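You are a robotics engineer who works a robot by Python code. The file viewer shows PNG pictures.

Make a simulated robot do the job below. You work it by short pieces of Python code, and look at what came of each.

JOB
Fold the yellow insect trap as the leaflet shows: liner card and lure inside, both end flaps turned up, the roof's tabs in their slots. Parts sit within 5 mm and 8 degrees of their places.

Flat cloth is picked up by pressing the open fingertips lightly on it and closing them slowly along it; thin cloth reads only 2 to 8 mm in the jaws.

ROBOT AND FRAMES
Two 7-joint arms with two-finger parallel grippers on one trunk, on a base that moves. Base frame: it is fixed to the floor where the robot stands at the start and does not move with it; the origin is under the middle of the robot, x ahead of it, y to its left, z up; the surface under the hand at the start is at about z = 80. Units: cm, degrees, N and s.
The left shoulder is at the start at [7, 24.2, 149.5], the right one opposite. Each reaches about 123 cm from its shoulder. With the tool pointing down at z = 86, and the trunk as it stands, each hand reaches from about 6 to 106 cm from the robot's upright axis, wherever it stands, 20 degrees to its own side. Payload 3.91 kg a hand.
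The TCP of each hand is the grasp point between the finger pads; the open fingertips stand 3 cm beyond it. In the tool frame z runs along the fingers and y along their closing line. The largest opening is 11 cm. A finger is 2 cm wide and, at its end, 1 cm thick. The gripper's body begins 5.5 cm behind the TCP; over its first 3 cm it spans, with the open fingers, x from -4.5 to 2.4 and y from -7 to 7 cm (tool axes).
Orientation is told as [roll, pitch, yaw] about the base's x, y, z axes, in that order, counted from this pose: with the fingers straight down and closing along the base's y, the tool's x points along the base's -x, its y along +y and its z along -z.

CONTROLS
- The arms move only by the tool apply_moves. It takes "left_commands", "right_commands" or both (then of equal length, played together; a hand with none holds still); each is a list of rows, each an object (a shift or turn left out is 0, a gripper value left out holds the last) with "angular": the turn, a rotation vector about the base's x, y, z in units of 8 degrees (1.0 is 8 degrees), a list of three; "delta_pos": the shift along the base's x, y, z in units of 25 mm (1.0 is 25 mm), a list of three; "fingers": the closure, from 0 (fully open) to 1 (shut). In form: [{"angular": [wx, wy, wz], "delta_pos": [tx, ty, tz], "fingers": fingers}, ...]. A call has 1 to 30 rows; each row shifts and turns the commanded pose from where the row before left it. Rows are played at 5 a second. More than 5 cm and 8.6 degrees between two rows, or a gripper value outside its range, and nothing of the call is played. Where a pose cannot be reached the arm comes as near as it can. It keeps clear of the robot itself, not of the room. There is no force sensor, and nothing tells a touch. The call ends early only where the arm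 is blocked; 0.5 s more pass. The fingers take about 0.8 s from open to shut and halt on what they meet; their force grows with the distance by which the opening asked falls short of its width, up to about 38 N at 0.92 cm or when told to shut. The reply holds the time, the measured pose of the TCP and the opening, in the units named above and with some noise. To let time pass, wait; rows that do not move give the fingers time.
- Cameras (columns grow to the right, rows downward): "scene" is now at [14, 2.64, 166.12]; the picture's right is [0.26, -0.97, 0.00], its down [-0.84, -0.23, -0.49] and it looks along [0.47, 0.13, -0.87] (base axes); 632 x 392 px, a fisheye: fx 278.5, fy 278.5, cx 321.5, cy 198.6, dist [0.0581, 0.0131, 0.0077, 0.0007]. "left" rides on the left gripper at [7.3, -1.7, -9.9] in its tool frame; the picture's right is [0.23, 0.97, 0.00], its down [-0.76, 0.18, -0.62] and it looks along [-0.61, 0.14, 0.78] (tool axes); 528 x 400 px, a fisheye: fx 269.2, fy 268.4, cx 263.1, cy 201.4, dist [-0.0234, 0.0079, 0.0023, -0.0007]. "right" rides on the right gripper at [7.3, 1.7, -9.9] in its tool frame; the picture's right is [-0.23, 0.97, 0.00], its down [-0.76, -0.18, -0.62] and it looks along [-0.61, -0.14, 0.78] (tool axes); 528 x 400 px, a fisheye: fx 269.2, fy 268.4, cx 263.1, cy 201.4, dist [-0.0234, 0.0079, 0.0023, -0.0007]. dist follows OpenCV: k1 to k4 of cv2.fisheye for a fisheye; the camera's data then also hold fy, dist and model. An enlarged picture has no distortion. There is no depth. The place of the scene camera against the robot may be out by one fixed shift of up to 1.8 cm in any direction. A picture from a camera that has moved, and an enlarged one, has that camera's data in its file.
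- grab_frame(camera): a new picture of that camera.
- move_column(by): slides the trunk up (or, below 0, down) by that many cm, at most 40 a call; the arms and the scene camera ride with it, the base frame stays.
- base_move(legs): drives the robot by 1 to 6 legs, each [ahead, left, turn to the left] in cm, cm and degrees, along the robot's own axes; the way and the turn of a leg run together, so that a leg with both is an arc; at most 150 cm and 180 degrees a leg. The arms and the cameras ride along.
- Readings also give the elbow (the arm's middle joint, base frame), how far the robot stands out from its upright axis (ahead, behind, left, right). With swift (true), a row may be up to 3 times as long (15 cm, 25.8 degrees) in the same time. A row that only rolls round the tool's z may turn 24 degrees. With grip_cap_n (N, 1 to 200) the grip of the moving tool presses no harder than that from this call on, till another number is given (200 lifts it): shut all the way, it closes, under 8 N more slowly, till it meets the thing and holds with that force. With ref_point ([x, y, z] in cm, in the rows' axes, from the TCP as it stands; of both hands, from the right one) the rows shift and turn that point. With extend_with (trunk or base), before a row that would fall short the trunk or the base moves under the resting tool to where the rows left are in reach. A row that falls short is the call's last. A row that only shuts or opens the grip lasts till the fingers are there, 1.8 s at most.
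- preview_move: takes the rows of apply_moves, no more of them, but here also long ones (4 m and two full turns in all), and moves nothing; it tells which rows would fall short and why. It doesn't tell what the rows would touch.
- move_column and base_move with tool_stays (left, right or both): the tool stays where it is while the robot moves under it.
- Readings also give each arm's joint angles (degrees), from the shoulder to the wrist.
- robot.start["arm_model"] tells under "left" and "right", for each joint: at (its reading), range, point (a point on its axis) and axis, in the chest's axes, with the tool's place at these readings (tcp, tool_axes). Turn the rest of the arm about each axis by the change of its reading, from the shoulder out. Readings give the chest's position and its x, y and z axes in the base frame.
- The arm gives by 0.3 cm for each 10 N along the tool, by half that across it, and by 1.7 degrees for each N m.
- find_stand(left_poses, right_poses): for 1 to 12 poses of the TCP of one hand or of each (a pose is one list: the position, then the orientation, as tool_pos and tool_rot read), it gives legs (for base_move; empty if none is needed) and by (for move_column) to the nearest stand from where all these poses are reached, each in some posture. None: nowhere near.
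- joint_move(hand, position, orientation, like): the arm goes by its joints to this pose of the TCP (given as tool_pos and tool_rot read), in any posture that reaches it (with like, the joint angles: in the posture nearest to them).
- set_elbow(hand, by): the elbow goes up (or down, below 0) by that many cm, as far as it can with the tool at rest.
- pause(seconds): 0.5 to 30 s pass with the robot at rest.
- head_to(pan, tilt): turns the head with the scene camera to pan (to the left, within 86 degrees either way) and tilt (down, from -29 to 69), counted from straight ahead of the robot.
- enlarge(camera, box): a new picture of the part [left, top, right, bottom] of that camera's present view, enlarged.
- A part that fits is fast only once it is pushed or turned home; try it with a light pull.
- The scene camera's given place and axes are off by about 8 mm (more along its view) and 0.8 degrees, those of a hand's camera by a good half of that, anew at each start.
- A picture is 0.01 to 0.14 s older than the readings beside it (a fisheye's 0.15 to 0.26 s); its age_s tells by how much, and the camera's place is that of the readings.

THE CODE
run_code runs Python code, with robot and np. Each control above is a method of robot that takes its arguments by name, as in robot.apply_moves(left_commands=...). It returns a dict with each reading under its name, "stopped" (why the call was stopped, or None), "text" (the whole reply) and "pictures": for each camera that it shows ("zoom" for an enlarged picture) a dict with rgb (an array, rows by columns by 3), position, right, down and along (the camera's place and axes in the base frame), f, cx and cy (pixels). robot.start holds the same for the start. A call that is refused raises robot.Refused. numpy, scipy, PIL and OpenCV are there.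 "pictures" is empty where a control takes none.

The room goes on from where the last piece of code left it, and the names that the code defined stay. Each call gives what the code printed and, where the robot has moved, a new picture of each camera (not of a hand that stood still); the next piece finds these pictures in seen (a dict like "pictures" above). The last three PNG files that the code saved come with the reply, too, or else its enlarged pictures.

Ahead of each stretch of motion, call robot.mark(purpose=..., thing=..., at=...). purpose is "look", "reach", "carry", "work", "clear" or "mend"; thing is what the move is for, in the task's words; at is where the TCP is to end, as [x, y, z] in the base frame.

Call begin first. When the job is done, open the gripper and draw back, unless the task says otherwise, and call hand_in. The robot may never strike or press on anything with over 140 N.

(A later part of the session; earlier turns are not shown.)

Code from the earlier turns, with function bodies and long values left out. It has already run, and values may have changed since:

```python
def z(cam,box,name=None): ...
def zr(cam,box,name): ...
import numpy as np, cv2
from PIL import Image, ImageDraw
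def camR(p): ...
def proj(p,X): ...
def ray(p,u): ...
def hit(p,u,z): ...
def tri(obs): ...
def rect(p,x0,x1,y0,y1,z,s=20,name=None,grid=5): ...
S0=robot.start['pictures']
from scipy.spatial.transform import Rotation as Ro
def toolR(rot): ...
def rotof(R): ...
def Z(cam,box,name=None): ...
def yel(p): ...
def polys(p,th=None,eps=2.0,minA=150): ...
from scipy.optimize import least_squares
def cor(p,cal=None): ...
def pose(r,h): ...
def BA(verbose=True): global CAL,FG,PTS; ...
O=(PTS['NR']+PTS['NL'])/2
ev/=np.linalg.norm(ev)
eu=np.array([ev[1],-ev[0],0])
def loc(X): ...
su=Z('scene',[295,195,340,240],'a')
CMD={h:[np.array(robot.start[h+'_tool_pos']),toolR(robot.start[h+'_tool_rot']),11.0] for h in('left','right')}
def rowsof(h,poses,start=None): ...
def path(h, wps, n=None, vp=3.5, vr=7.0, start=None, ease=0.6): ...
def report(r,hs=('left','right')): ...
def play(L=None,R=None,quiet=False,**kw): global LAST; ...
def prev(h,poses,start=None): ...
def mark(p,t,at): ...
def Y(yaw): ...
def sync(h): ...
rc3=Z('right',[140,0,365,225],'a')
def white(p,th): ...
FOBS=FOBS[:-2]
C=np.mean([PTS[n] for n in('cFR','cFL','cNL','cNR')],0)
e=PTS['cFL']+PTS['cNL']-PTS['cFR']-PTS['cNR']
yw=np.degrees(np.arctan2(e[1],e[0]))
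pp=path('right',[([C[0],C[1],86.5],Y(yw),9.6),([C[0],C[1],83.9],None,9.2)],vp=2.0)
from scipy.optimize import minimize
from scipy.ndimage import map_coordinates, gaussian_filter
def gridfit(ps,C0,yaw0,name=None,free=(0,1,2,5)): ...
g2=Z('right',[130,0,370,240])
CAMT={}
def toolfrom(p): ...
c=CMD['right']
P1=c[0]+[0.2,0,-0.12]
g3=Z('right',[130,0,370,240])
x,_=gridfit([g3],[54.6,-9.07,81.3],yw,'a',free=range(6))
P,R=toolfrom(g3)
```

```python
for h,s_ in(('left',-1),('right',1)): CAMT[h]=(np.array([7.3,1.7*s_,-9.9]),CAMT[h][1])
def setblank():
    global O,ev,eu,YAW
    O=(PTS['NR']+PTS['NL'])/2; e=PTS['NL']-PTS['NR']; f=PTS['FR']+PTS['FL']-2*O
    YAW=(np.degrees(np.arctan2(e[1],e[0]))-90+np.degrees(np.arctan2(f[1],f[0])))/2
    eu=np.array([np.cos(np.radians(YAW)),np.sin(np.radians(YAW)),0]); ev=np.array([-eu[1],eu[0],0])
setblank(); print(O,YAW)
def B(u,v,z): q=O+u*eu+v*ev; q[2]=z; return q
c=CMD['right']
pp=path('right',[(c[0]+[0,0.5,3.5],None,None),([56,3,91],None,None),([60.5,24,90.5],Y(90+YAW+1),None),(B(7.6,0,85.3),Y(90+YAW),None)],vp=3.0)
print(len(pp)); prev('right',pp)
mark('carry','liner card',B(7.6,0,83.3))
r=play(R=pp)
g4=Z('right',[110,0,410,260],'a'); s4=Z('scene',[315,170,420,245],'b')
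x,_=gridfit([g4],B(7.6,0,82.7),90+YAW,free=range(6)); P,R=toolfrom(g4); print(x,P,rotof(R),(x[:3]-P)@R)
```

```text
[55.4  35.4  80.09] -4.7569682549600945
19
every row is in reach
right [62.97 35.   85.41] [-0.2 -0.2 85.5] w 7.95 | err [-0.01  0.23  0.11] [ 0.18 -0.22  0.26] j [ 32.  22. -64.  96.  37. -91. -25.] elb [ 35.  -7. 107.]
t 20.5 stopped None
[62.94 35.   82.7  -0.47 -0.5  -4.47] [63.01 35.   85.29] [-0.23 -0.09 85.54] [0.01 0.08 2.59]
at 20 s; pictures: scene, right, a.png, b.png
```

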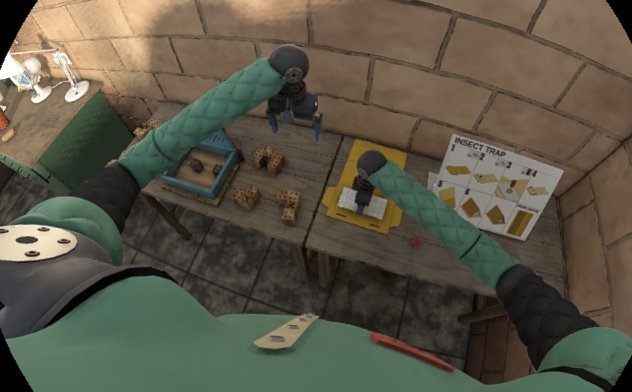

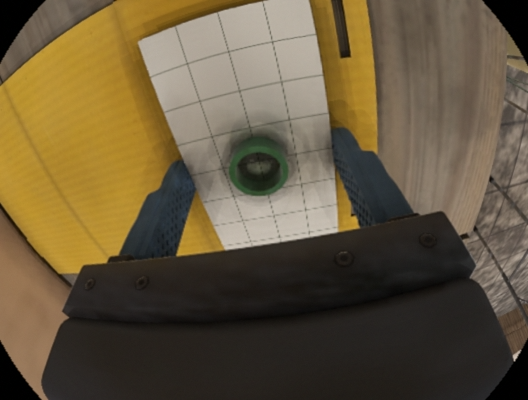

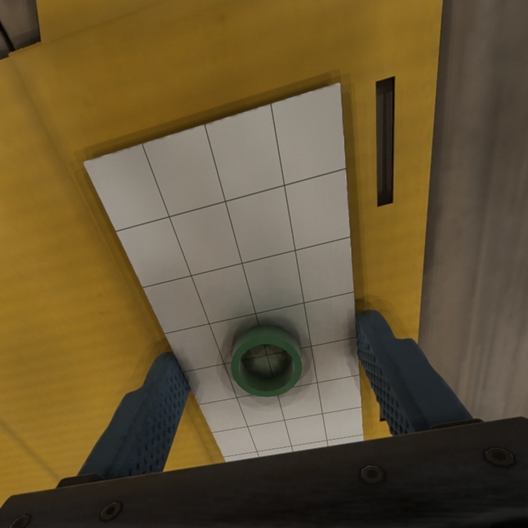

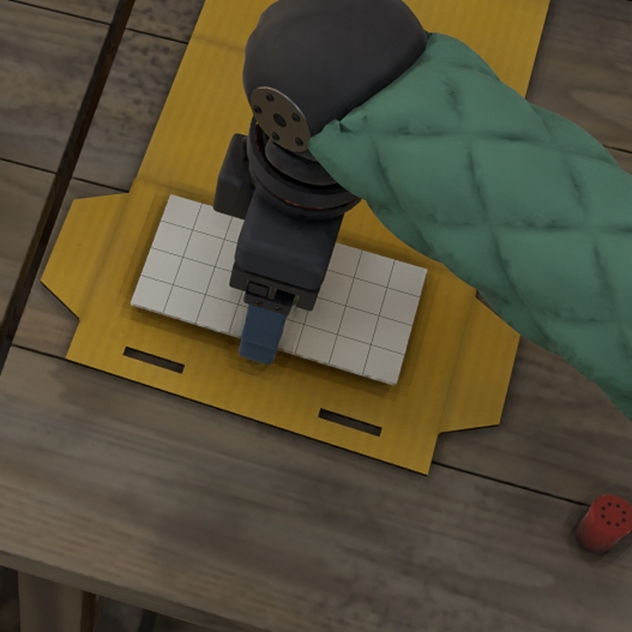

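```python
FLOORE=[((0,11),(0,-11)),((0,-11),(2.8,-11)),((2.8,11),(0,11))]
for sg in(-1,1):
    a,b=sorted((sg*4.1,sg*7.9)); FLOORE+=[((1.33,a),(1.33,b)),((1.33,b),(2.03,b)),((2.03,b),(2.03,a)),((2.03,a),(1.33,a))]
FLAPR=[((2.8,-11),(4.5,-14.2)),((4.5,-14.2),(10.7,-14.2)),((10.7,-14.2),(12.4,-11))]
FLAPL=[((12.4,11),(10.7,14.2)),((10.7,14.2),(4.5,14.2)),((4.5,14.2),(2.8,11))]
SIDES=[((12.4,-11),(37.1,-11)),((37.1,11),(12.4,11))]
def edgefit(ps,model,x0,free,name=None,rng=(14,6,3),prior=None):
    # model(x)-> (N,2,3) segments, yellow on the left seen from above
    x=np.array(x0,float); free=list(free); nseg=len(model(x))
    ts=[np.linspace(.1,.9,max(2,int(np.linalg.norm(s[1]-s[0])*2.5))) for s in model(x)]
    def samp(x):
        S=model(x); return np.vstack([s[0]+t[:,None]*(s[1]-s[0]) for s,t in zip(S,ts)]),np.vstack([np.tile((s[1]-s[0])/np.linalg.norm(s[1]-s[0]),(len(t),1)) for s,t in zip(S,ts)])
    Ys=[gaussian_filter(yel(p),0.8) for p in ps]
    for rg in rng:
        X,T=samp(x); M=[]
        for p,Yi in zip(ps,Ys):
            q=cor(p); uv=proj(q,X); t=proj(q,X+.05*T)-uv; t/=np.linalg.norm(t,axis=1)[:,None]; n=np.stack([t[:,1],-t[:,0]],1)
            k=np.arange(-rg-2,rg+2.01,.25); G=uv[:,None]+k[None,:,None]*n[:,None]
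            ok=((G>1)&(G<Yi.shape[0]-2)).all((1,2))&((X-q['position'])@q['along']>0)
            v=map_coordinates(Yi,[G[...,1],G[...,0]],order=1); d=np.abs(v[:,12:]-v[:,:-12]); j=d.argmax(1); ok&=(d.max(1)>35)&(np.minimum(v[np.arange(len(j)),j],v[np.arange(len(j)),j+12])>-8)
            d2=np.clip(d-0.8*d.max(1,keepdims=True),0,None)*(np.abs(np.arange(d.shape[1])[None]-j[:,None])<8); kk=(d2*k[6:-6]).sum(1)/np.maximum(d2.sum(1),1e-9)
            M.append((q,ok,uv+kk[:,None]*n,n))
        def f(v):
            y=x.copy(); y[free]=v; X,_=samp(y); return np.concatenate([((proj(q,X)-m)*n).sum(1)[ok] for q,ok,m,n in M])
        o=least_squares(f,x[free],loss='cauchy',f_scale=max(.6,rg/5)); x[free]=o.x
    if name:
        ims=[]
        for p,(q,ok,m,n) in zip(ps,M):
            im=p['rgb'].copy()
            for u in proj(q,samp(x)[0]):
                if np.abs(u).max()<2000: cv2.circle(im,tuple(int(round(t)) for t in u),1,(255,0,0),-1)
            ims.append(cv2.resize(im,(632,632)))
        Image.fromarray(np.hstack(ims)).save(name+'.png')
    return x,round(float(np.median(np.abs(o.fun))),2),len(o.fun)
def flat(E):
    E=np.array(E,float)
    def m(x):
        a=np.radians(x[3]); return x[:3]+E[...,:1]*np.array([np.cos(a),np.sin(a),0])+E[...,1:]*np.array([-np.sin(a),np.cos(a),0])
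    return m
def inblank(X,xb):
    a=np.radians(xb[3]); d=X[:3]-xb[:3]; return np.array([d[0]*np.cos(a)+d[1]*np.sin(a),-d[0]*np.sin(a)+d[1]*np.cos(a),d[2]])
g5=Z('right',[30,0,400,280])
xb,*o=edgefit([g4,g5],flat(FLOORE+FLAPR+SIDES),[*O,YAW],range(4),'a'); print(xb,o,inblank(x,xb))
xs,*o=edgefit([s4],flat(FLOORE+FLAPR+FLAPL+SIDES),[*O,YAW],range(4),'b'); x2,_=gridfit([s4],x[:3],90+YAW,free=(0,1,5)); print(xs,o,x2,inblank(x2,xs))
```

```text
[54.98 35.2  79.02 -4.82] [0.19, 258] [7.95 0.46 3.68]
[55.28 35.35 80.3  -4.73] [0.1, 234] [62.96 34.94 82.7   0.    0.   -4.32] [7.69 0.22 2.4 ]
at 20 s; pictures: a.png, b.png
```

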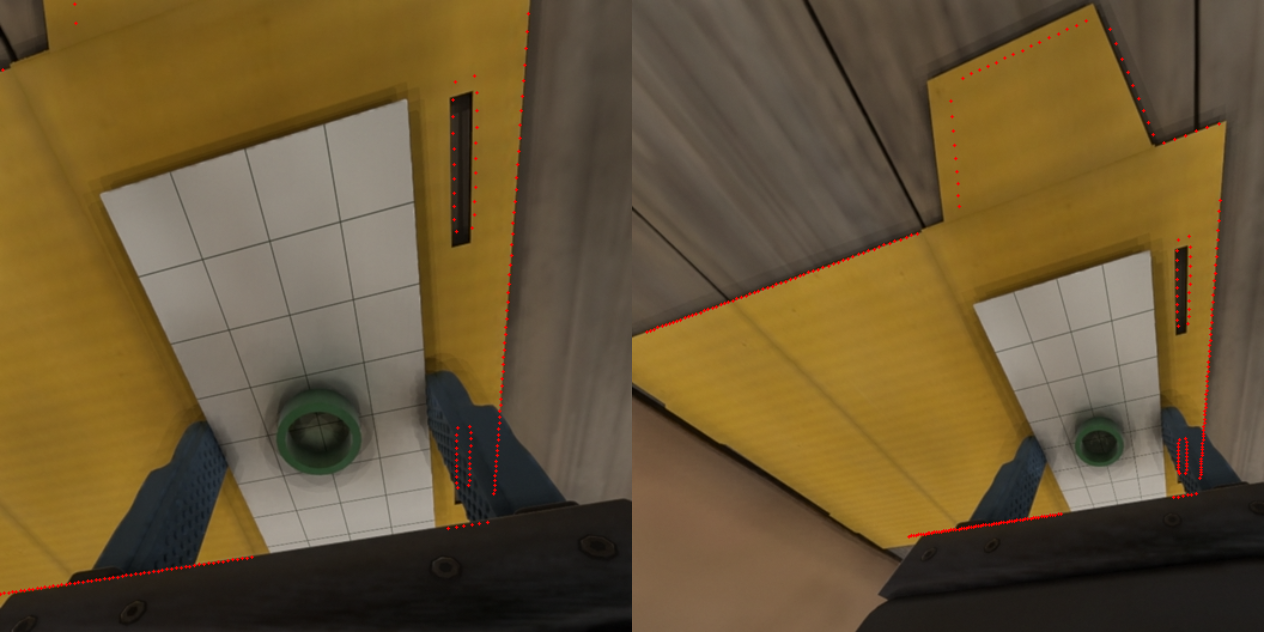

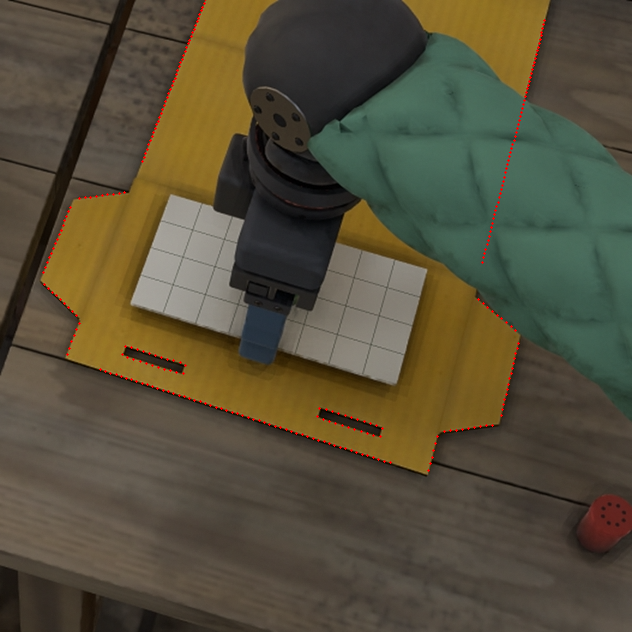

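```python
E=[((0,-1),(0,-11)),((0,-11),(2.8,-11))]+FLOORE[3:7]+FLAPR+SIDES[:1]
xb,*o=edgefit([g4,g5],flat(E),[55.3,35.35,80.25,YAW],range(4),'a'); print(xb,o,inblank(x,xb))
```

```text
[55.43 35.48 80.16 -4.81] [0.1, 184] [7.53 0.15 2.54]
at 20 s; pictures: a.png
```

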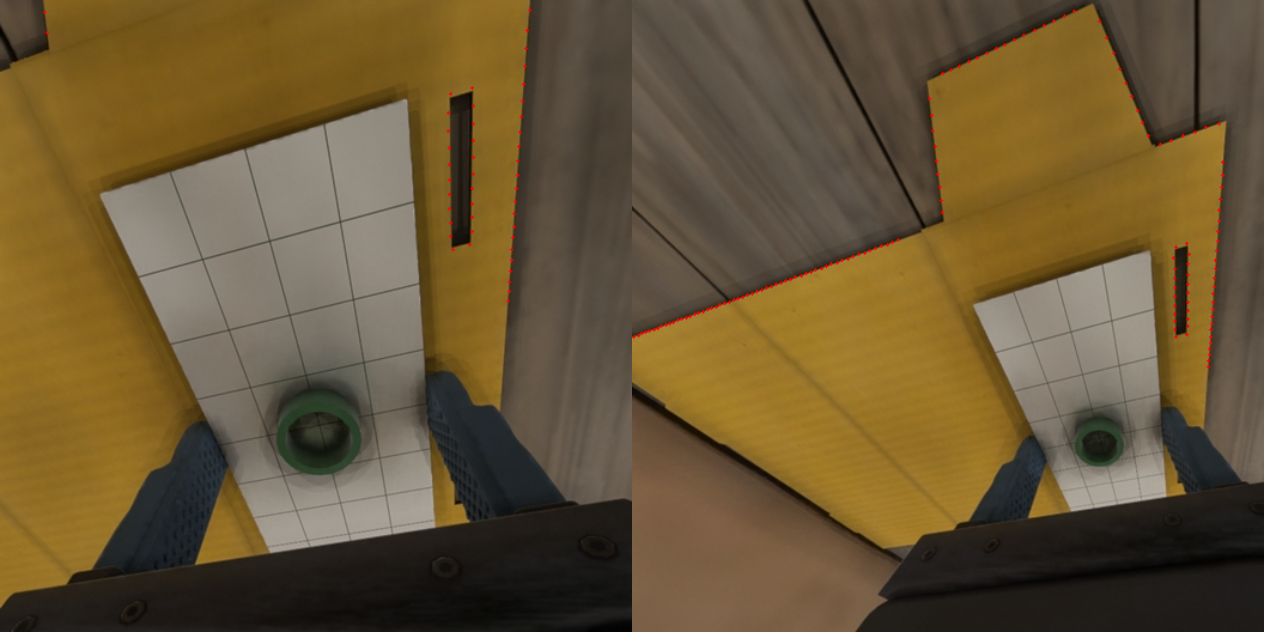

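```python
c=CMD['right']; P1=c[0]-0.15*ev+[0,0,-2.08]
r=play(R=path('right',[(P1,Y(90+YAW-0.2),None)],n=4))
g4=Z('right',[110,0,410,260]); g5=Z('right',[30,0,400,280])
x,_=gridfit([g4],B(7.6,0,80.6),90+YAW,free=range(6)); xb,*o=edgefit([g4,g5],flat(E),[55.4,35.4,80.2,YAW],range(4),'a'); print(x,xb,o,inblank(x,xb))
```

```text
right [62.94 34.86 83.3 ] [-0.1 -0.1 85.1] w 7.95 | err [-0.02  0.24  0.08] [ 0.09 -0.11  0.06] j [ 31.  22. -64.  94.  36. -89. -26.] elb [ 35.  -7. 106.]
t 21.7 stopped None
[62.94 34.55 80.58 -0.54 -0.47 -4.92] [55.35 35.32 79.98 -4.79] [0.14, 160] [ 7.63 -0.14  0.61]
at 22 s; pictures: scene, right, a.png
```

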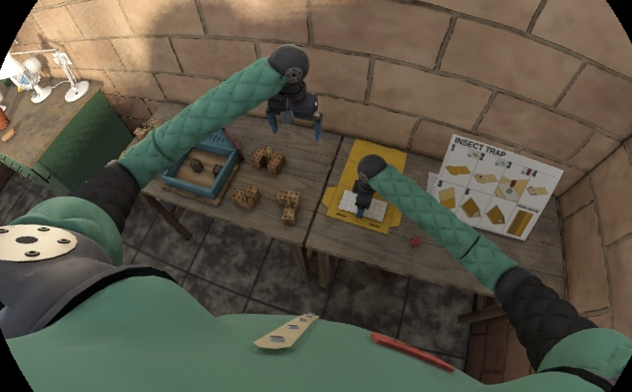

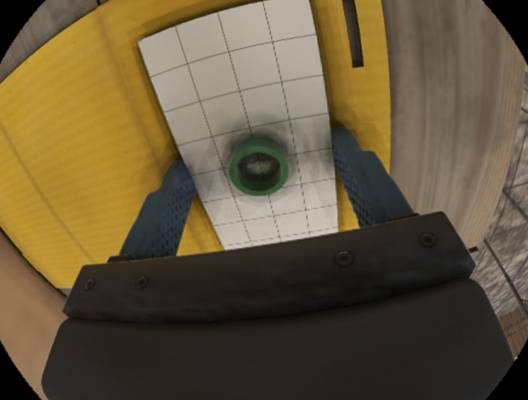

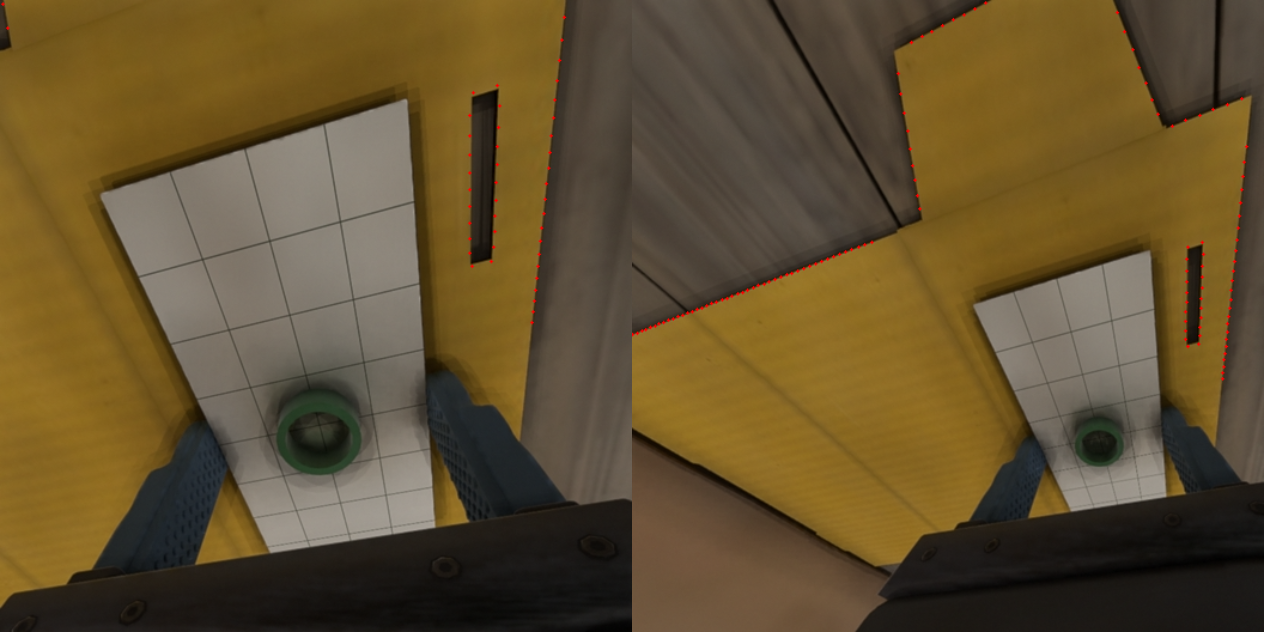

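```python
su2=Z('scene',[395,222,435,262])
def redtop(p):
    im=p['rgb'].astype(int); m=((im[...,0]-im[...,1])>45)&(im[...,1]<75)
    m2=cv2.morphologyEx(m.astype(np.uint8),cv2.MORPH_CLOSE,np.ones((9,9),np.uint8))
    G=im[...,0].astype(np.uint8); d=(cv2.medianBlur(G,15).astype(int)-G)*cv2.erode(m2,np.ones((5,5),np.uint8))
    n,lab,st,ce=cv2.connectedComponentsWithStats((d>30).astype(np.uint8)); ce=ce[1:][st[1:,4]>3]; return ce.mean(0),len(ce)
print(redtop(su),redtop(su2))
LU,e=tri([(cor(su),redtop(su)[0]),(cor(su2),redtop(su2)[0])]); print(LU,e)
c=CMD['right']; P1=c[0]+0.08*ev+[0,0,-0.2]
r=play(R=[[P1,c[1],7.0],[P1,c[1],7.0],[P1,c[1],8.6],[P1,c[1],8.9]])
g4=Z('right',[110,0,410,260]); g5=Z('right',[30,0,400,280])
x,_=gridfit([g4],B(7.6,0,80.4),90+YAW,free=range(6)); xb,*o=edgefit([g4,g5],flat(E),[55.4,35.4,80.1,YAW],range(4)); print(x,xb,o,inblank(x,xb))
mark('reach','lure',[LU[0],LU[1],84.6])
pp=path('right',[(P1+[0,0,4.5],None,8.9),([58,24,90],None,6),([LU[0],LU[1],88.5],None,4.5)],vp=3.0)
r=play(R=pp)
gl=Z('right',[180,40,340,200],'a'); s5=Z('scene',[315,165,420,245],'b')
```

```text
(array([323.13, 310.08]), 8) (array([329.11, 297.94]), 8)
[53.35 14.72 83.34] [0.0, 0.0]
right [63.19 34.85 83.21] [ 0.1 -0.2 85.1] w 9.24 | err [0.22 0.15 0.19] [0.21 0.08 0.06] j [ 31.  21. -64.  94.  37. -89. -26.] elb [ 35.  -7. 106.]
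t 23.3 stopped None
[63.02 34.87 80.35 -0.18 -0.07 -4.96] [55.5  35.62 80.06 -4.81] [0.1, 157] [ 7.56 -0.11  0.28]
right [53.4  14.79 88.72] [ 0.  -0.3 85.1] w 5.58 | err [0.05 0.07 0.22] [ 0.3  -0.03  0.06] j [ 23.  45. -59. 116.  42. -87. -27.] elb [ 25. -26. 113.]
t 25.9 stopped None
at 26 s; pictures: scene, right, a.png, b.png
```

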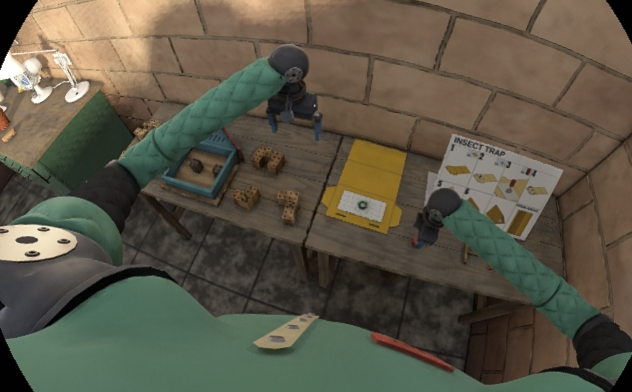

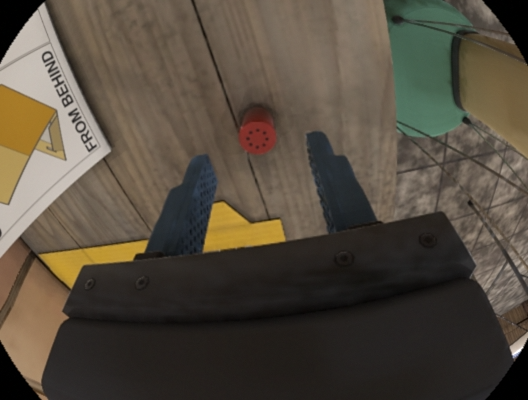

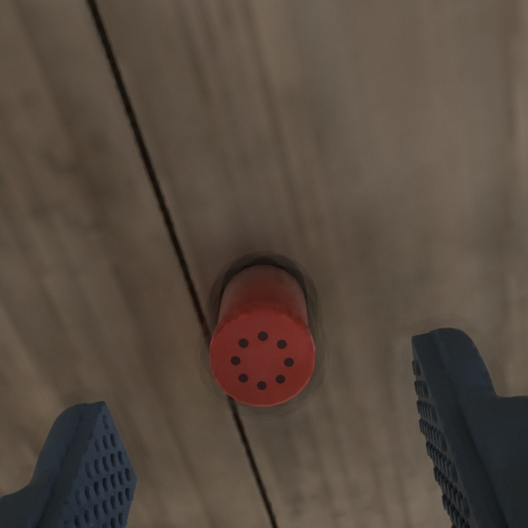

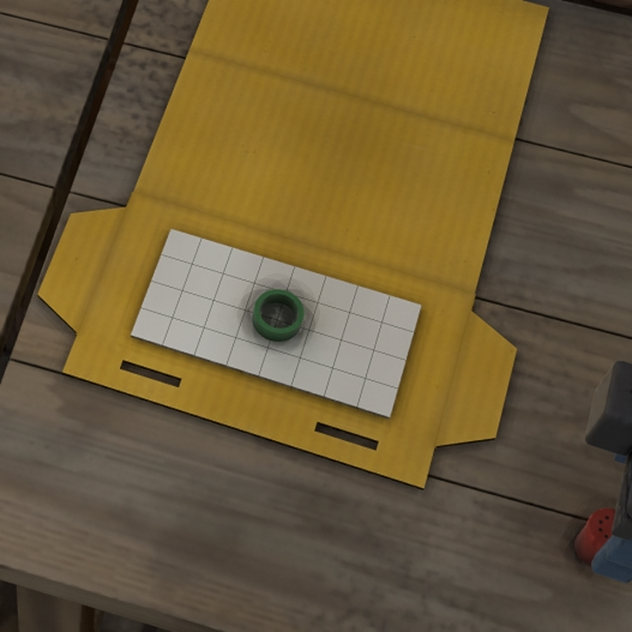

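```python
print(redtop(gl))
LU,e=tri([(cor(su),redtop(su)[0]),(cor(su2),redtop(su2)[0]),(cor(gl),(262,360.7))]); print(LU,e)
print(hit(cor(gl),(262,360.7),LU[2]), np.linalg.norm(hit(cor(gl),(210,356),LU[2])-hit(cor(gl),(315,356),LU[2])))
xs,*o=edgefit([s5],flat(FLOORE+FLAPR+FLAPL+SIDES),[*O,YAW],range(4)); x2,_=gridfit([s5],[62.9,34.7,xs[2]+.3],90+YAW,free=(0,1,5)); print(xs,o,x2,inblank(x2,xs))
# ring from the hand picture
for zz in (0.8,1.0,1.2): print(zz,[inblank(hit(cor(g4),u,x[2]+zz),np.r_[x[:3],YAW])[:2] for u in[(232,366),(302,364),(243,365),(292,363),(267,396)]])
Image.fromarray(g4['rgb']).save('a.png')
```

```text
(array([261.74, 360.71]), 8)
[53.34 14.74 83.44] [0.04, 0.03, 0.07]
[53.39 14.8  83.44] 2.3011011050146326
[55.26 35.42 80.32 -4.79] [0.09, 281] [62.78 34.68 80.62  0.    0.   -4.96] [ 7.55 -0.11  0.3 ]
0.8 [array([ 1.51, -0.05]), array([-1.5 ,  0.54]), array([1.03, 0.01]), array([-1.08,  0.39]), array([0.4, 1.9])]
1.0 [array([ 1.45, -0.16]), array([-1.5 ,  0.41]), array([ 0.98, -0.1 ]), array([-1.09,  0.27]), array([0.36, 1.75])]
1.2 [array([ 1.4 , -0.28]), array([-1.51,  0.29]), array([ 0.93, -0.22]), array([-1.11,  0.15]), array([0.32, 1.61])]
at 26 s; pictures: a.png
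```

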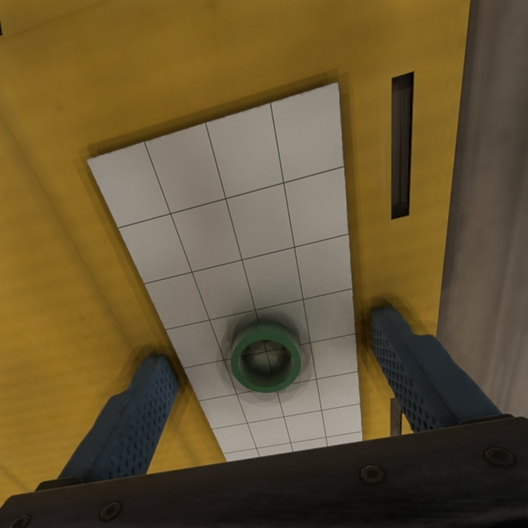

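```python
P,R=toolfrom(gl); print(P,CMD['right'][0])
c=CMD['right']; P1=np.array([c[0][0]+53.39-P[0],c[0][1]+14.8-P[1],84.7])
r=play(R=path('right',[(P1,None,3.6)],n=4))
gl2=Z('right',[200,90,320,210],'a'); u=redtop(gl2); P,R=toolfrom(gl2); print(u,hit(cor(gl2),u[0],83.42),P)
```

```text
[53.43 14.86 88.56] [53.35 14.72 88.5 ]
right [53.4  14.77 84.71] [-0.1 -0.4 85.1] w 3.8 | err [0.09 0.11 0.01] [ 0.39 -0.13  0.06] j [ 21.  44. -60. 112.  40. -84. -28.] elb [ 24. -26. 112.]
t 28.4 stopped None
code27:7: RuntimeWarning: Mean of empty slice.
  n,lab,st,ce=cv2.connectedComponentsWithStats((d>30).astype(np.uint8)); ce=ce[1:][st[1:,4]>3]; return ce.mean(0),len(ce)
numpy/_core/_methods.py:136: RuntimeWarning: invalid value encountered in divide
  ret = um.true_divide(
(array([nan, nan]), 0) [nan nan nan] [53.29 14.63 84.94]
at 28 s; pictures: scene, right, a.png
```

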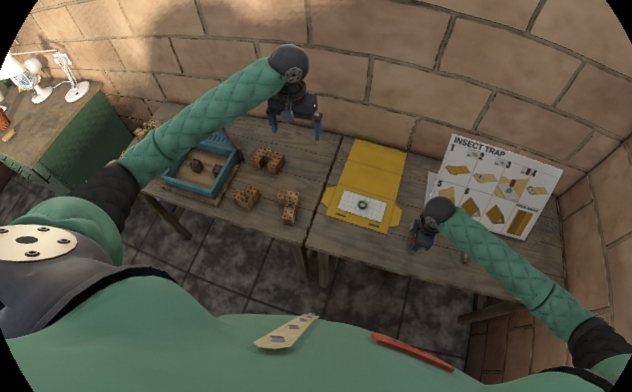

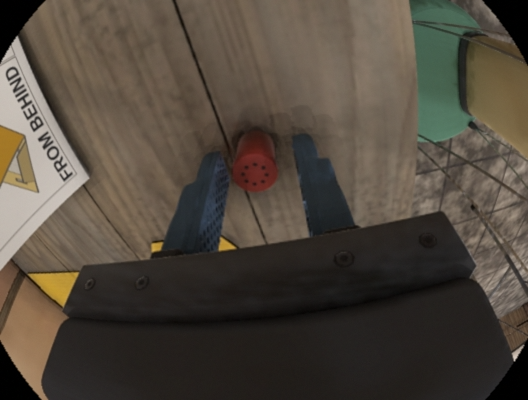

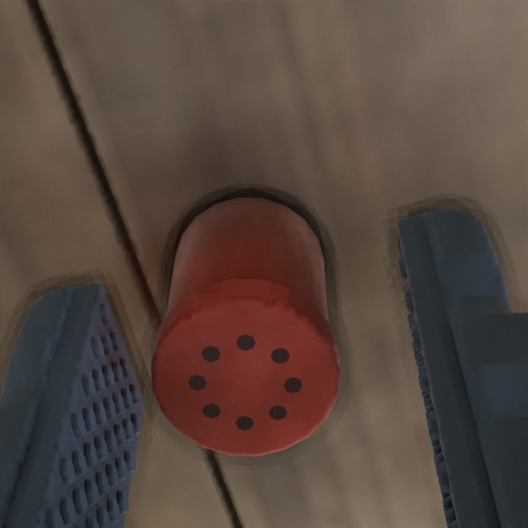

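```python
for i in range(3):
    q=robot.grab_frame(camera='right'); p=q['pictures']['right']; p['cam']='right'; print(toolfrom(p)[0],q.get('right_tool_pos'),q.get('t'))
def intool(p,u,zt):
    P,R=toolfrom(p); q=cor(p); o=(q['position']-P)@R; d=ray(q,u)@R; return o+d*(zt-o[2])/d[2]
lt=intool(gl2,(245,382.5),1.35); print(lt)
c=CMD['right']; P1=c[0]+c[1]@np.array([lt[0],lt[1],0])
mark('reach','lure',P1)
r=play(R=[[P1,c[1],3.2],[P1,c[1],1.2],[P1,c[1],1.2],[P1,c[1],1.2]],grip_cap_n=20)
gl3=Z('right',[200,90,320,210],'a')
```

```text
[53.29 14.63 84.94] None None
[53.29 14.63 84.94] None None
[53.29 14.63 84.94] None None
[ 0.   -0.11  1.35]
right [53.49 14.73 84.87] [ 0.1 -0.3 85.1] w 2.06 | err [0.07 0.08 0.17] [0.31 0.07 0.06] j [ 22.  44. -60. 112.  40. -84. -28.] elb [ 24. -26. 112.]
t 29.8 stopped None
at 30 s; pictures: scene, right, a.png
```

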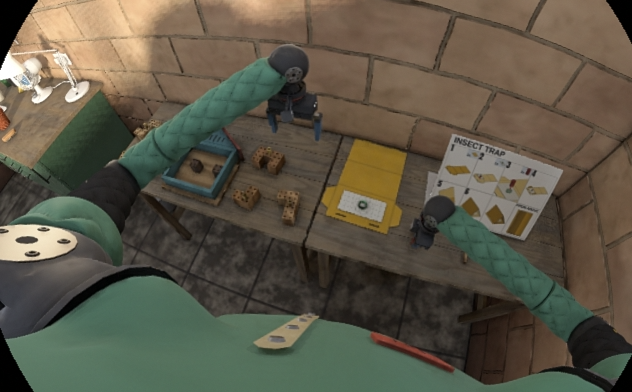

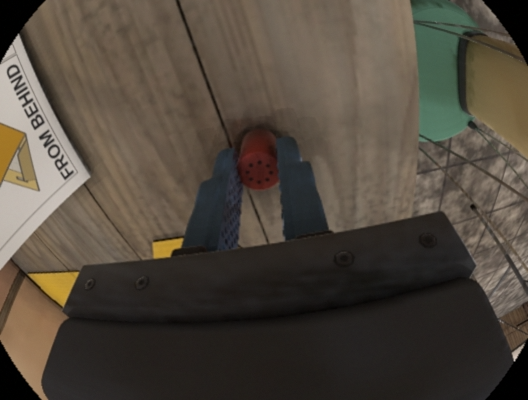

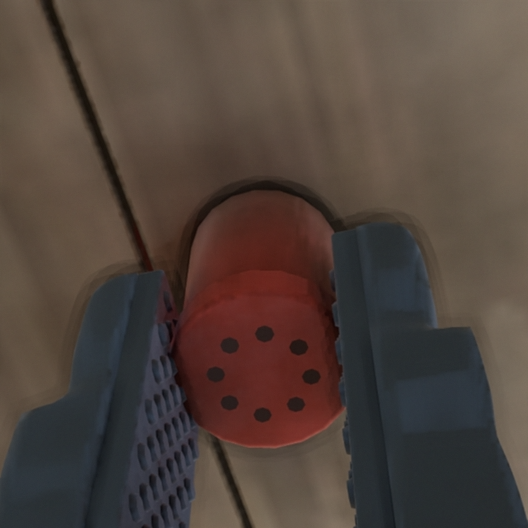

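```python
c=CMD['right']
mark('carry','lure',[62.9,34.7,85.3])
r=play(R=path('right',[(c[0]+[0.3,0.6,3],None,None),([60,28,88.6],None,None),([62.85,34.65,87.0],None,None)],vp=2.8))
gl4=Z('right',[200,80,320,200],'a'); g6=Z('right',[130,0,390,260],'b'); s6=Z('scene',[340,180,385,225],'c')
def rel(p,X): P,R=toolfrom(p); return (X[:3]-P)@R
x,_=gridfit([g6],[62.9,34.7,80.5],90+YAW,'b',free=range(6)); print(x,rel(g6,x),toolfrom(g6)[0])
```

```text
right [62.95 34.98 87.15] [-0.2 -0.5 85.2] w 2.01 | err [0.1  0.33 0.15] [ 0.48 -0.24  0.16] j [ 32.  22. -63.  98.  38. -93. -24.] elb [ 35.  -8. 107.]
t 32.4 stopped None
[62.85 34.55 80.38 -0.39 -0.21 -4.96] [ 0.15 -0.02  6.72] [62.82 34.68 87.09]
at 32 s; pictures: scene, right, a.png, c.png, b.png
```

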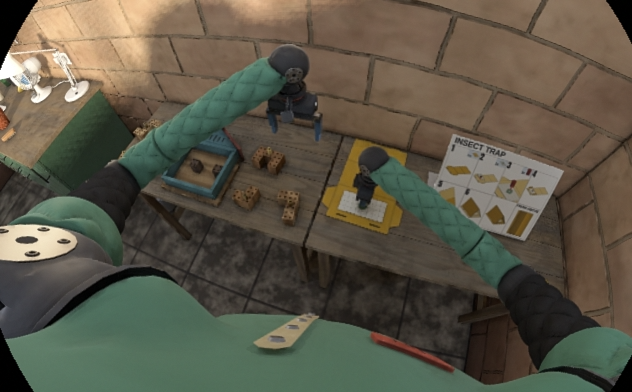

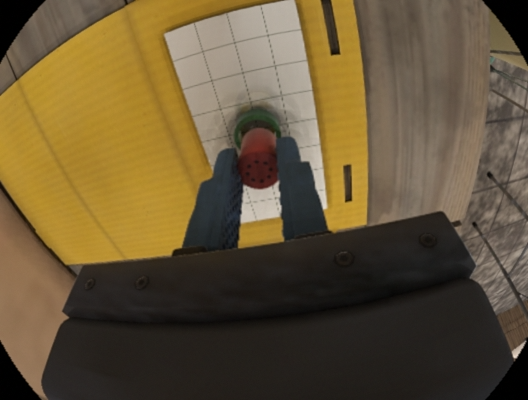

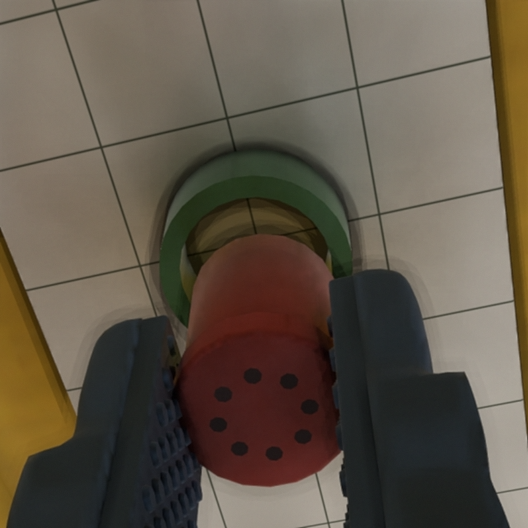

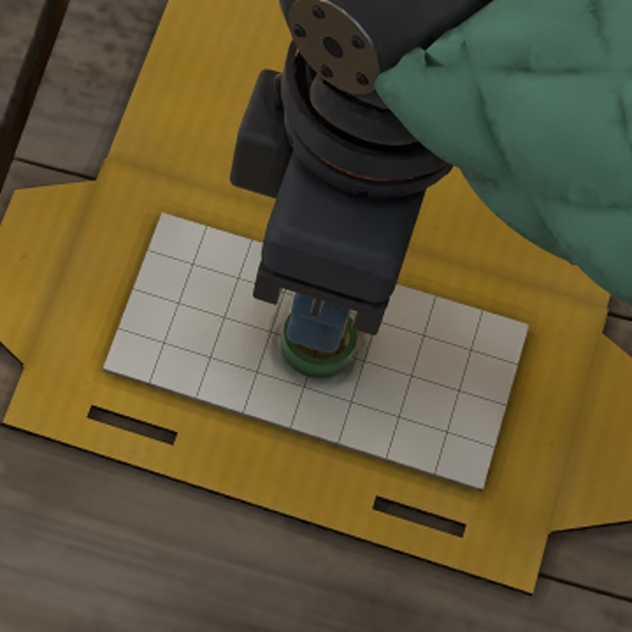

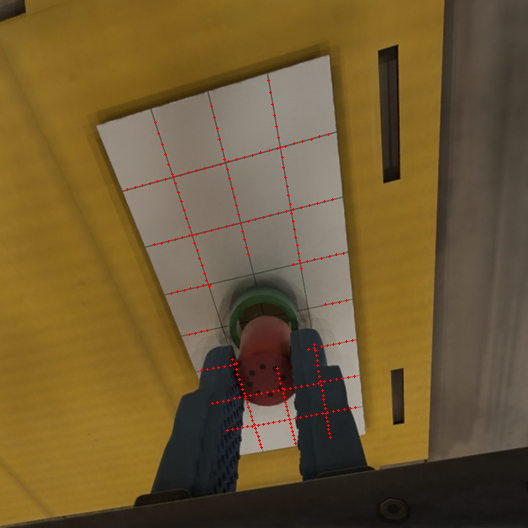

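```python
lt=intool(gl4,(264,415),1.38); print(lt)
P,R=toolfrom(gl4); im=gl4['rgb'].copy(); a=np.linspace(0,2*np.pi,60); circ=np.stack([np.cos(a),np.sin(a),0*a],1)
xr=rel(g6,x)
for cen,rad,col in((lt,1.1,(255,255,0)),(lt+[0,0,3.4],1.0,(0,255,255)),(xr-[0,0,1.0],1.5,(255,0,255)),(xr-[0,0,1.0],1.15,(255,0,255)),(xr,1.5,(255,255,255))):
    for u in proj(cor(gl4),P+(cen+rad*circ)@R.T): cv2.circle(im,tuple(int(round(t)) for t in u),1,col,-1)
Image.fromarray(im).resize((1056,1056)).save('a.png')
```

```text
[0.09 0.15 1.38]
at 32 s; pictures: a.png
```

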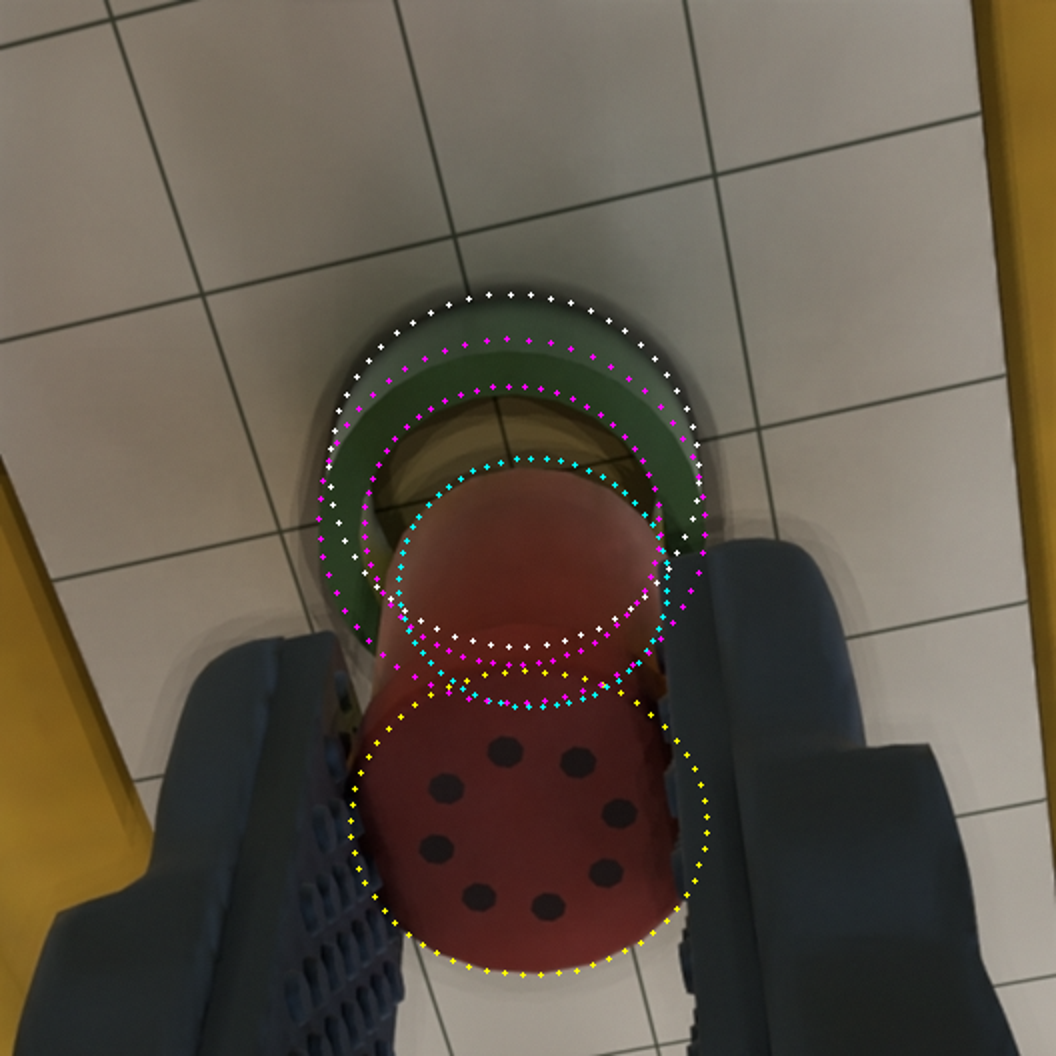

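```python
c=CMD['right']; P1=c[0]+c[1]@np.array([0.07,-0.12,0])
r=play(R=[[P1+[0,0,-.3],c[1],1.2],[P1+[0,0,-.6],c[1],1.2],[P1+[0,0,-.95],c[1],1.2],[P1+[0,0,-1.3],c[1],1.2]])
gl5=Z('right',[200,80,320,200],'a'); g6=Z('right',[130,0,390,260])
x,_=gridfit([g6],[62.9,34.7,80.4],90+YAW,free=range(6)); print(x,rel(g6,x),toolfrom(g6)[0])
```

```text
right [62.99 34.63 85.68] [-0.2 -0.5 85.2] w 2.01 | err [ 0.03  0.06 -0.02] [ 0.48 -0.24  0.16] j [ 32.  22. -64.  96.  37. -91. -25.] elb [ 35.  -8. 107.]
t 34.0 stopped None
[62.91 34.84 80.41 -0.43 -0.23 -5.  ] [-0.03  0.13  5.31] [63.02 34.77 85.72]
at 34 s; pictures: scene, right, a.png
```

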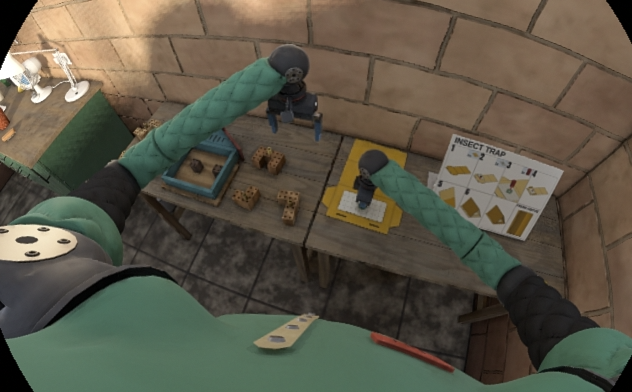

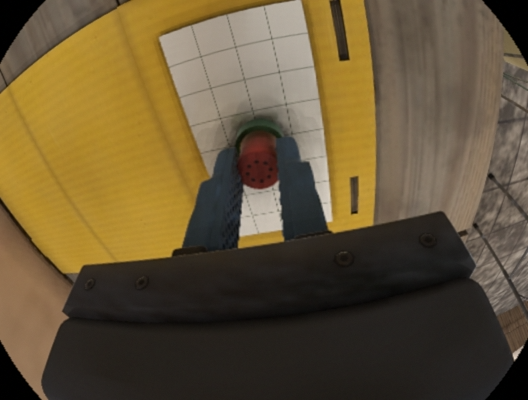

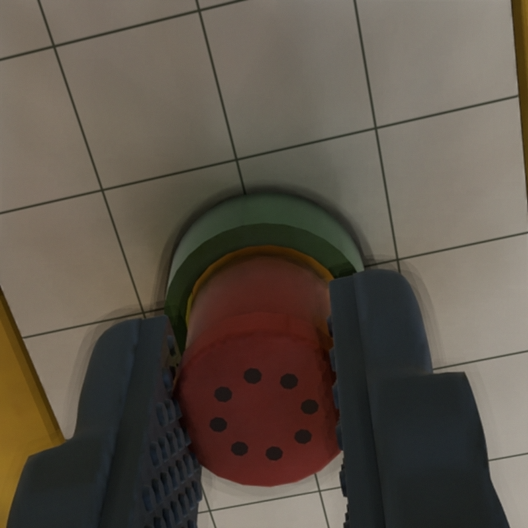

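```python
c=CMD['right']; P1=c[0]+c[1]@np.array([-0.04,0.02,0])
r=play(R=[[P1+[0,0,-.3],c[1],1.2],[P1+[0,0,-.6],c[1],1.2],[P1+[0,0,-.9],c[1],1.2]])
gl5=Z('right',[200,80,320,200],'a'); g6=Z('right',[130,0,390,260])
x,_=gridfit([g6],[62.9,34.7,80.4],90+YAW,free=range(6)); print(x,rel(g6,x),toolfrom(g6)[0])
```

```text
right [63.11 34.7  85.43] [-0.2 -0.6 85.2] w 2.01 | err [0.16 0.09 0.63] [ 0.58 -0.25  0.16] j [ 31.  22. -64.  96.  37. -91. -25.] elb [ 35.  -8. 107.]
t 34.9 stopped None
[62.95 34.82 80.38 -0.32 -0.34 -4.92] [-0.14  0.11  5.07] [63.03 34.62 85.44]
at 35 s; pictures: scene, right, a.png
```

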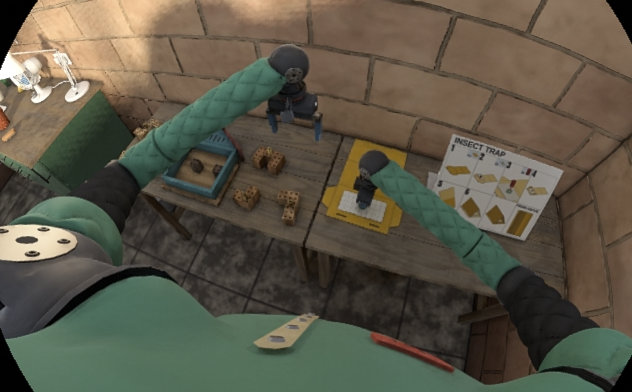

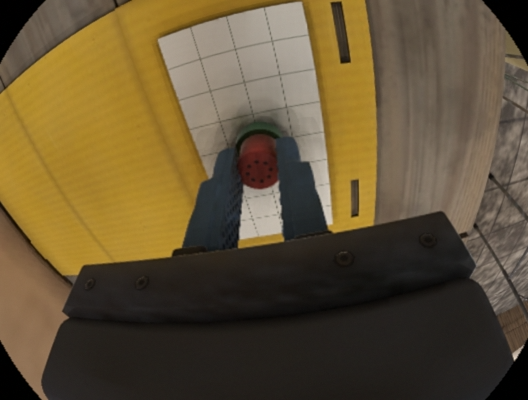

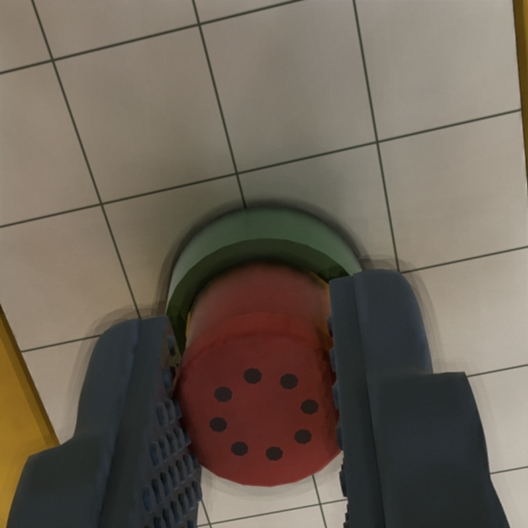

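```python
def Rx(a): return Ro.from_rotvec(np.radians(a)*eu).as_matrix()
def flappose(sg,u,vv,z,w,tilt=5):
    R=Rx(-sg*tilt)@Y(YAW); return [B(u,sg*vv,z)-R@np.array([0,sg*w/2,3]),R,w]
c=CMD['right']; P1=c[0]+[0,0,0.6]
mark('clear','lure',P1+[0,0,3])
r=play(R=[[P1,c[1],1.2],[P1,c[1],3.2],[P1,c[1],4.0]],quiet=True)
sync('left')
fp=flappose(-1,7.6,14.9,81.4,5.6)
pr=path('right',[(P1+[0,0,2.8],None,4.5),(B(7.6,-9,88.3),Y(40),5.2),(fp[0]+[0,0,1.8],fp[1],5.6),fp],n=17)
pl=path('left',[(B(7.6,15,101),Y(-50),10),(B(7.6,6,91),Y(YAW-88),9.4),(B(7.6,4.6,85.2),Y(YAW-90),9.3)],n=18)
print(len(pr),len(pl))
q=robot.preview_move(left_commands=rowsof('left',pl),right_commands=rowsof('right',pr+[pr[-1]]*(len(pl)-len(pr)))); print(q['text'])
mark('reach','right end flap (left hand holds the floor)',fp[0])
r=play(L=pl,R=pr)
a1=Z('right',[130,0,400,270],'a'); a2=Z('left',[100,0,420,280],'b'); a3=Z('scene',[315,165,420,245],'c')
```

```text
17 18
every row is in reach
left [63.21 39.19 85.37] [  0.1  -0.1 -94.7] w 9.4 | err [-0.15 -0.16  0.17] [-0.11 -0.09  0.06] j [ 42.  31. -78.  99.  47. -82. -29.] elb [ 40.  83. 114.]
right [62.01 22.36 84.75] [ 4.7  0.  -4.9] w 5.57 | err [ 0.06 -0.08  0.12] [-0.3   0.03 -0.14] j [ 12.  22. -36. 102.  29. -94.  44.] elb [ 21.  -9. 101.]
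t 40.8 stopped None
at 41 s; pictures: scene, right, left, a.png, b.png, c.png
```

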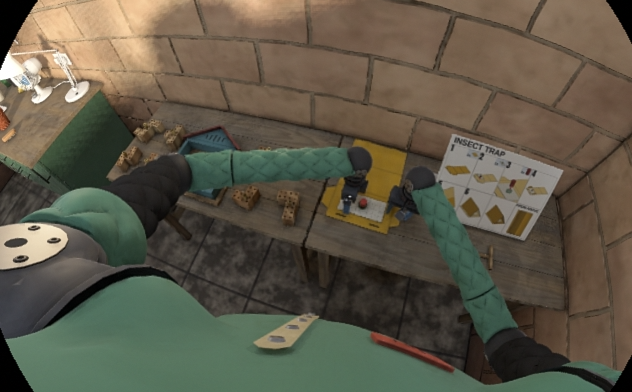

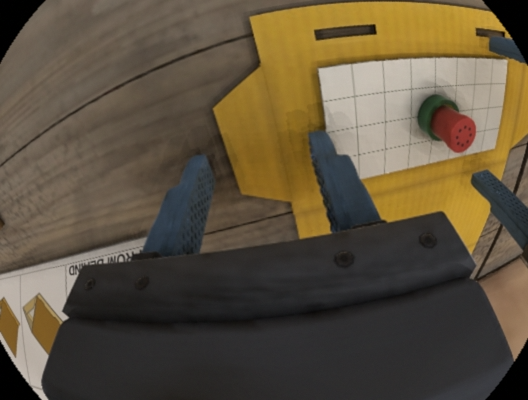

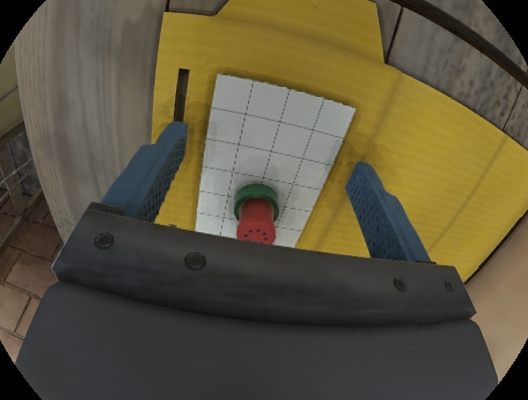

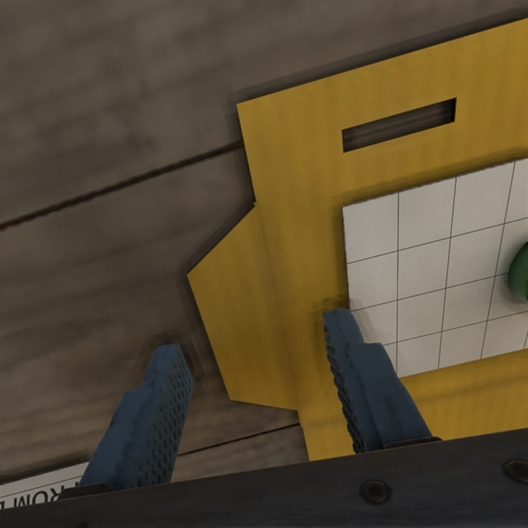

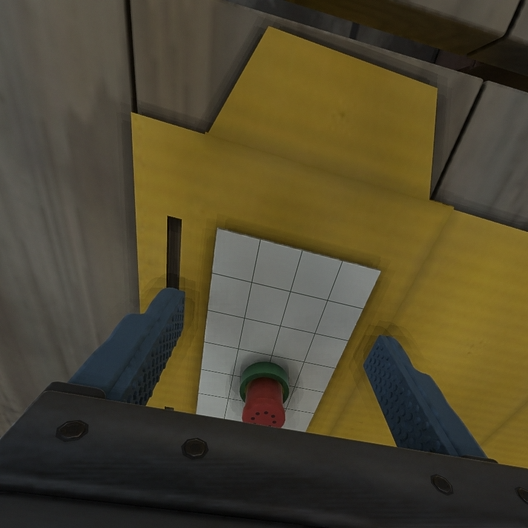

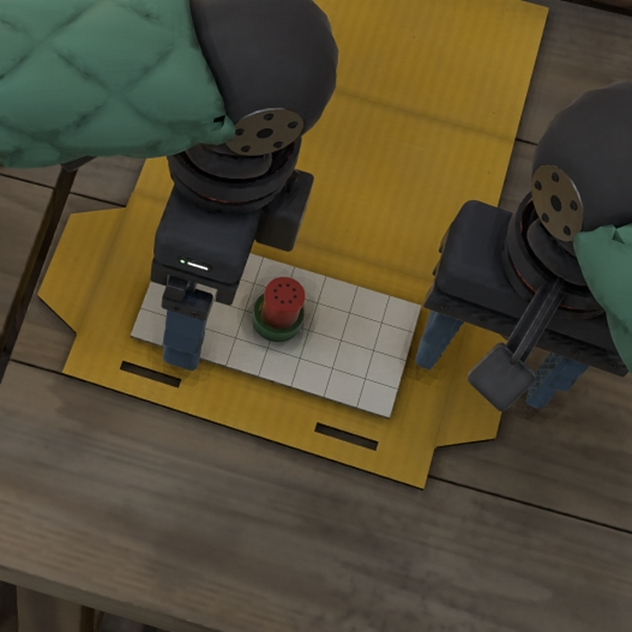

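```python
def tips(p,w,xb):
    P,R=toolfrom(p); return [inblank(P+R@np.array([0,s_*w/2,3]),xb) for s_ in(-1,1)]
ER=[((0,-1),(0,-11)),((0,-11),(2.8,-11))]+FLOORE[3:7]+FLAPR+[((12.4,-11),(17,-11))]
xb,*o=edgefit([a1],flat(ER),[55.4,35.4,80.15,YAW],range(4),'a'); print(xb,o,tips(a1,5.57,xb))
x,_=gridfit([a1],[62.9,34.7,80.4],90+YAW,free=range(6)); print(x,inblank(x,xb))
EL=[((0,11),(0,5)),((2.8,11),(0,11))]+FLAPL+[((17,11),(12.4,11))]
xl,*o=edgefit([a2],flat(EL),[55.4,35.4,80.15,YAW],range(4),'b'); print(xl,o,tips(a2,9.4,xl))
x,_=gridfit([a2],[62.9,34.7,80.4],90+YAW,free=range(6)); print(x,inblank(x,xl))
```

```text
[55.53 35.54 80.06 -4.82] [0.07, 91] [array([  7.48, -15.19,   1.41]), array([ 7.49, -9.64,  1.87])]
[63.06 34.81 80.35 -0.07  0.52 -4.93] [ 7.56 -0.1   0.29]
[55.41 35.78 80.45 -4.88] [0.04, 63] [array([2.81, 4.31, 1.92]), array([12.21,  4.34,  1.95])]
[62.92 35.02 80.7   0.32  0.11 -5.12] [ 7.54 -0.12  0.24]
at 41 s; pictures: a.png, b.png
```

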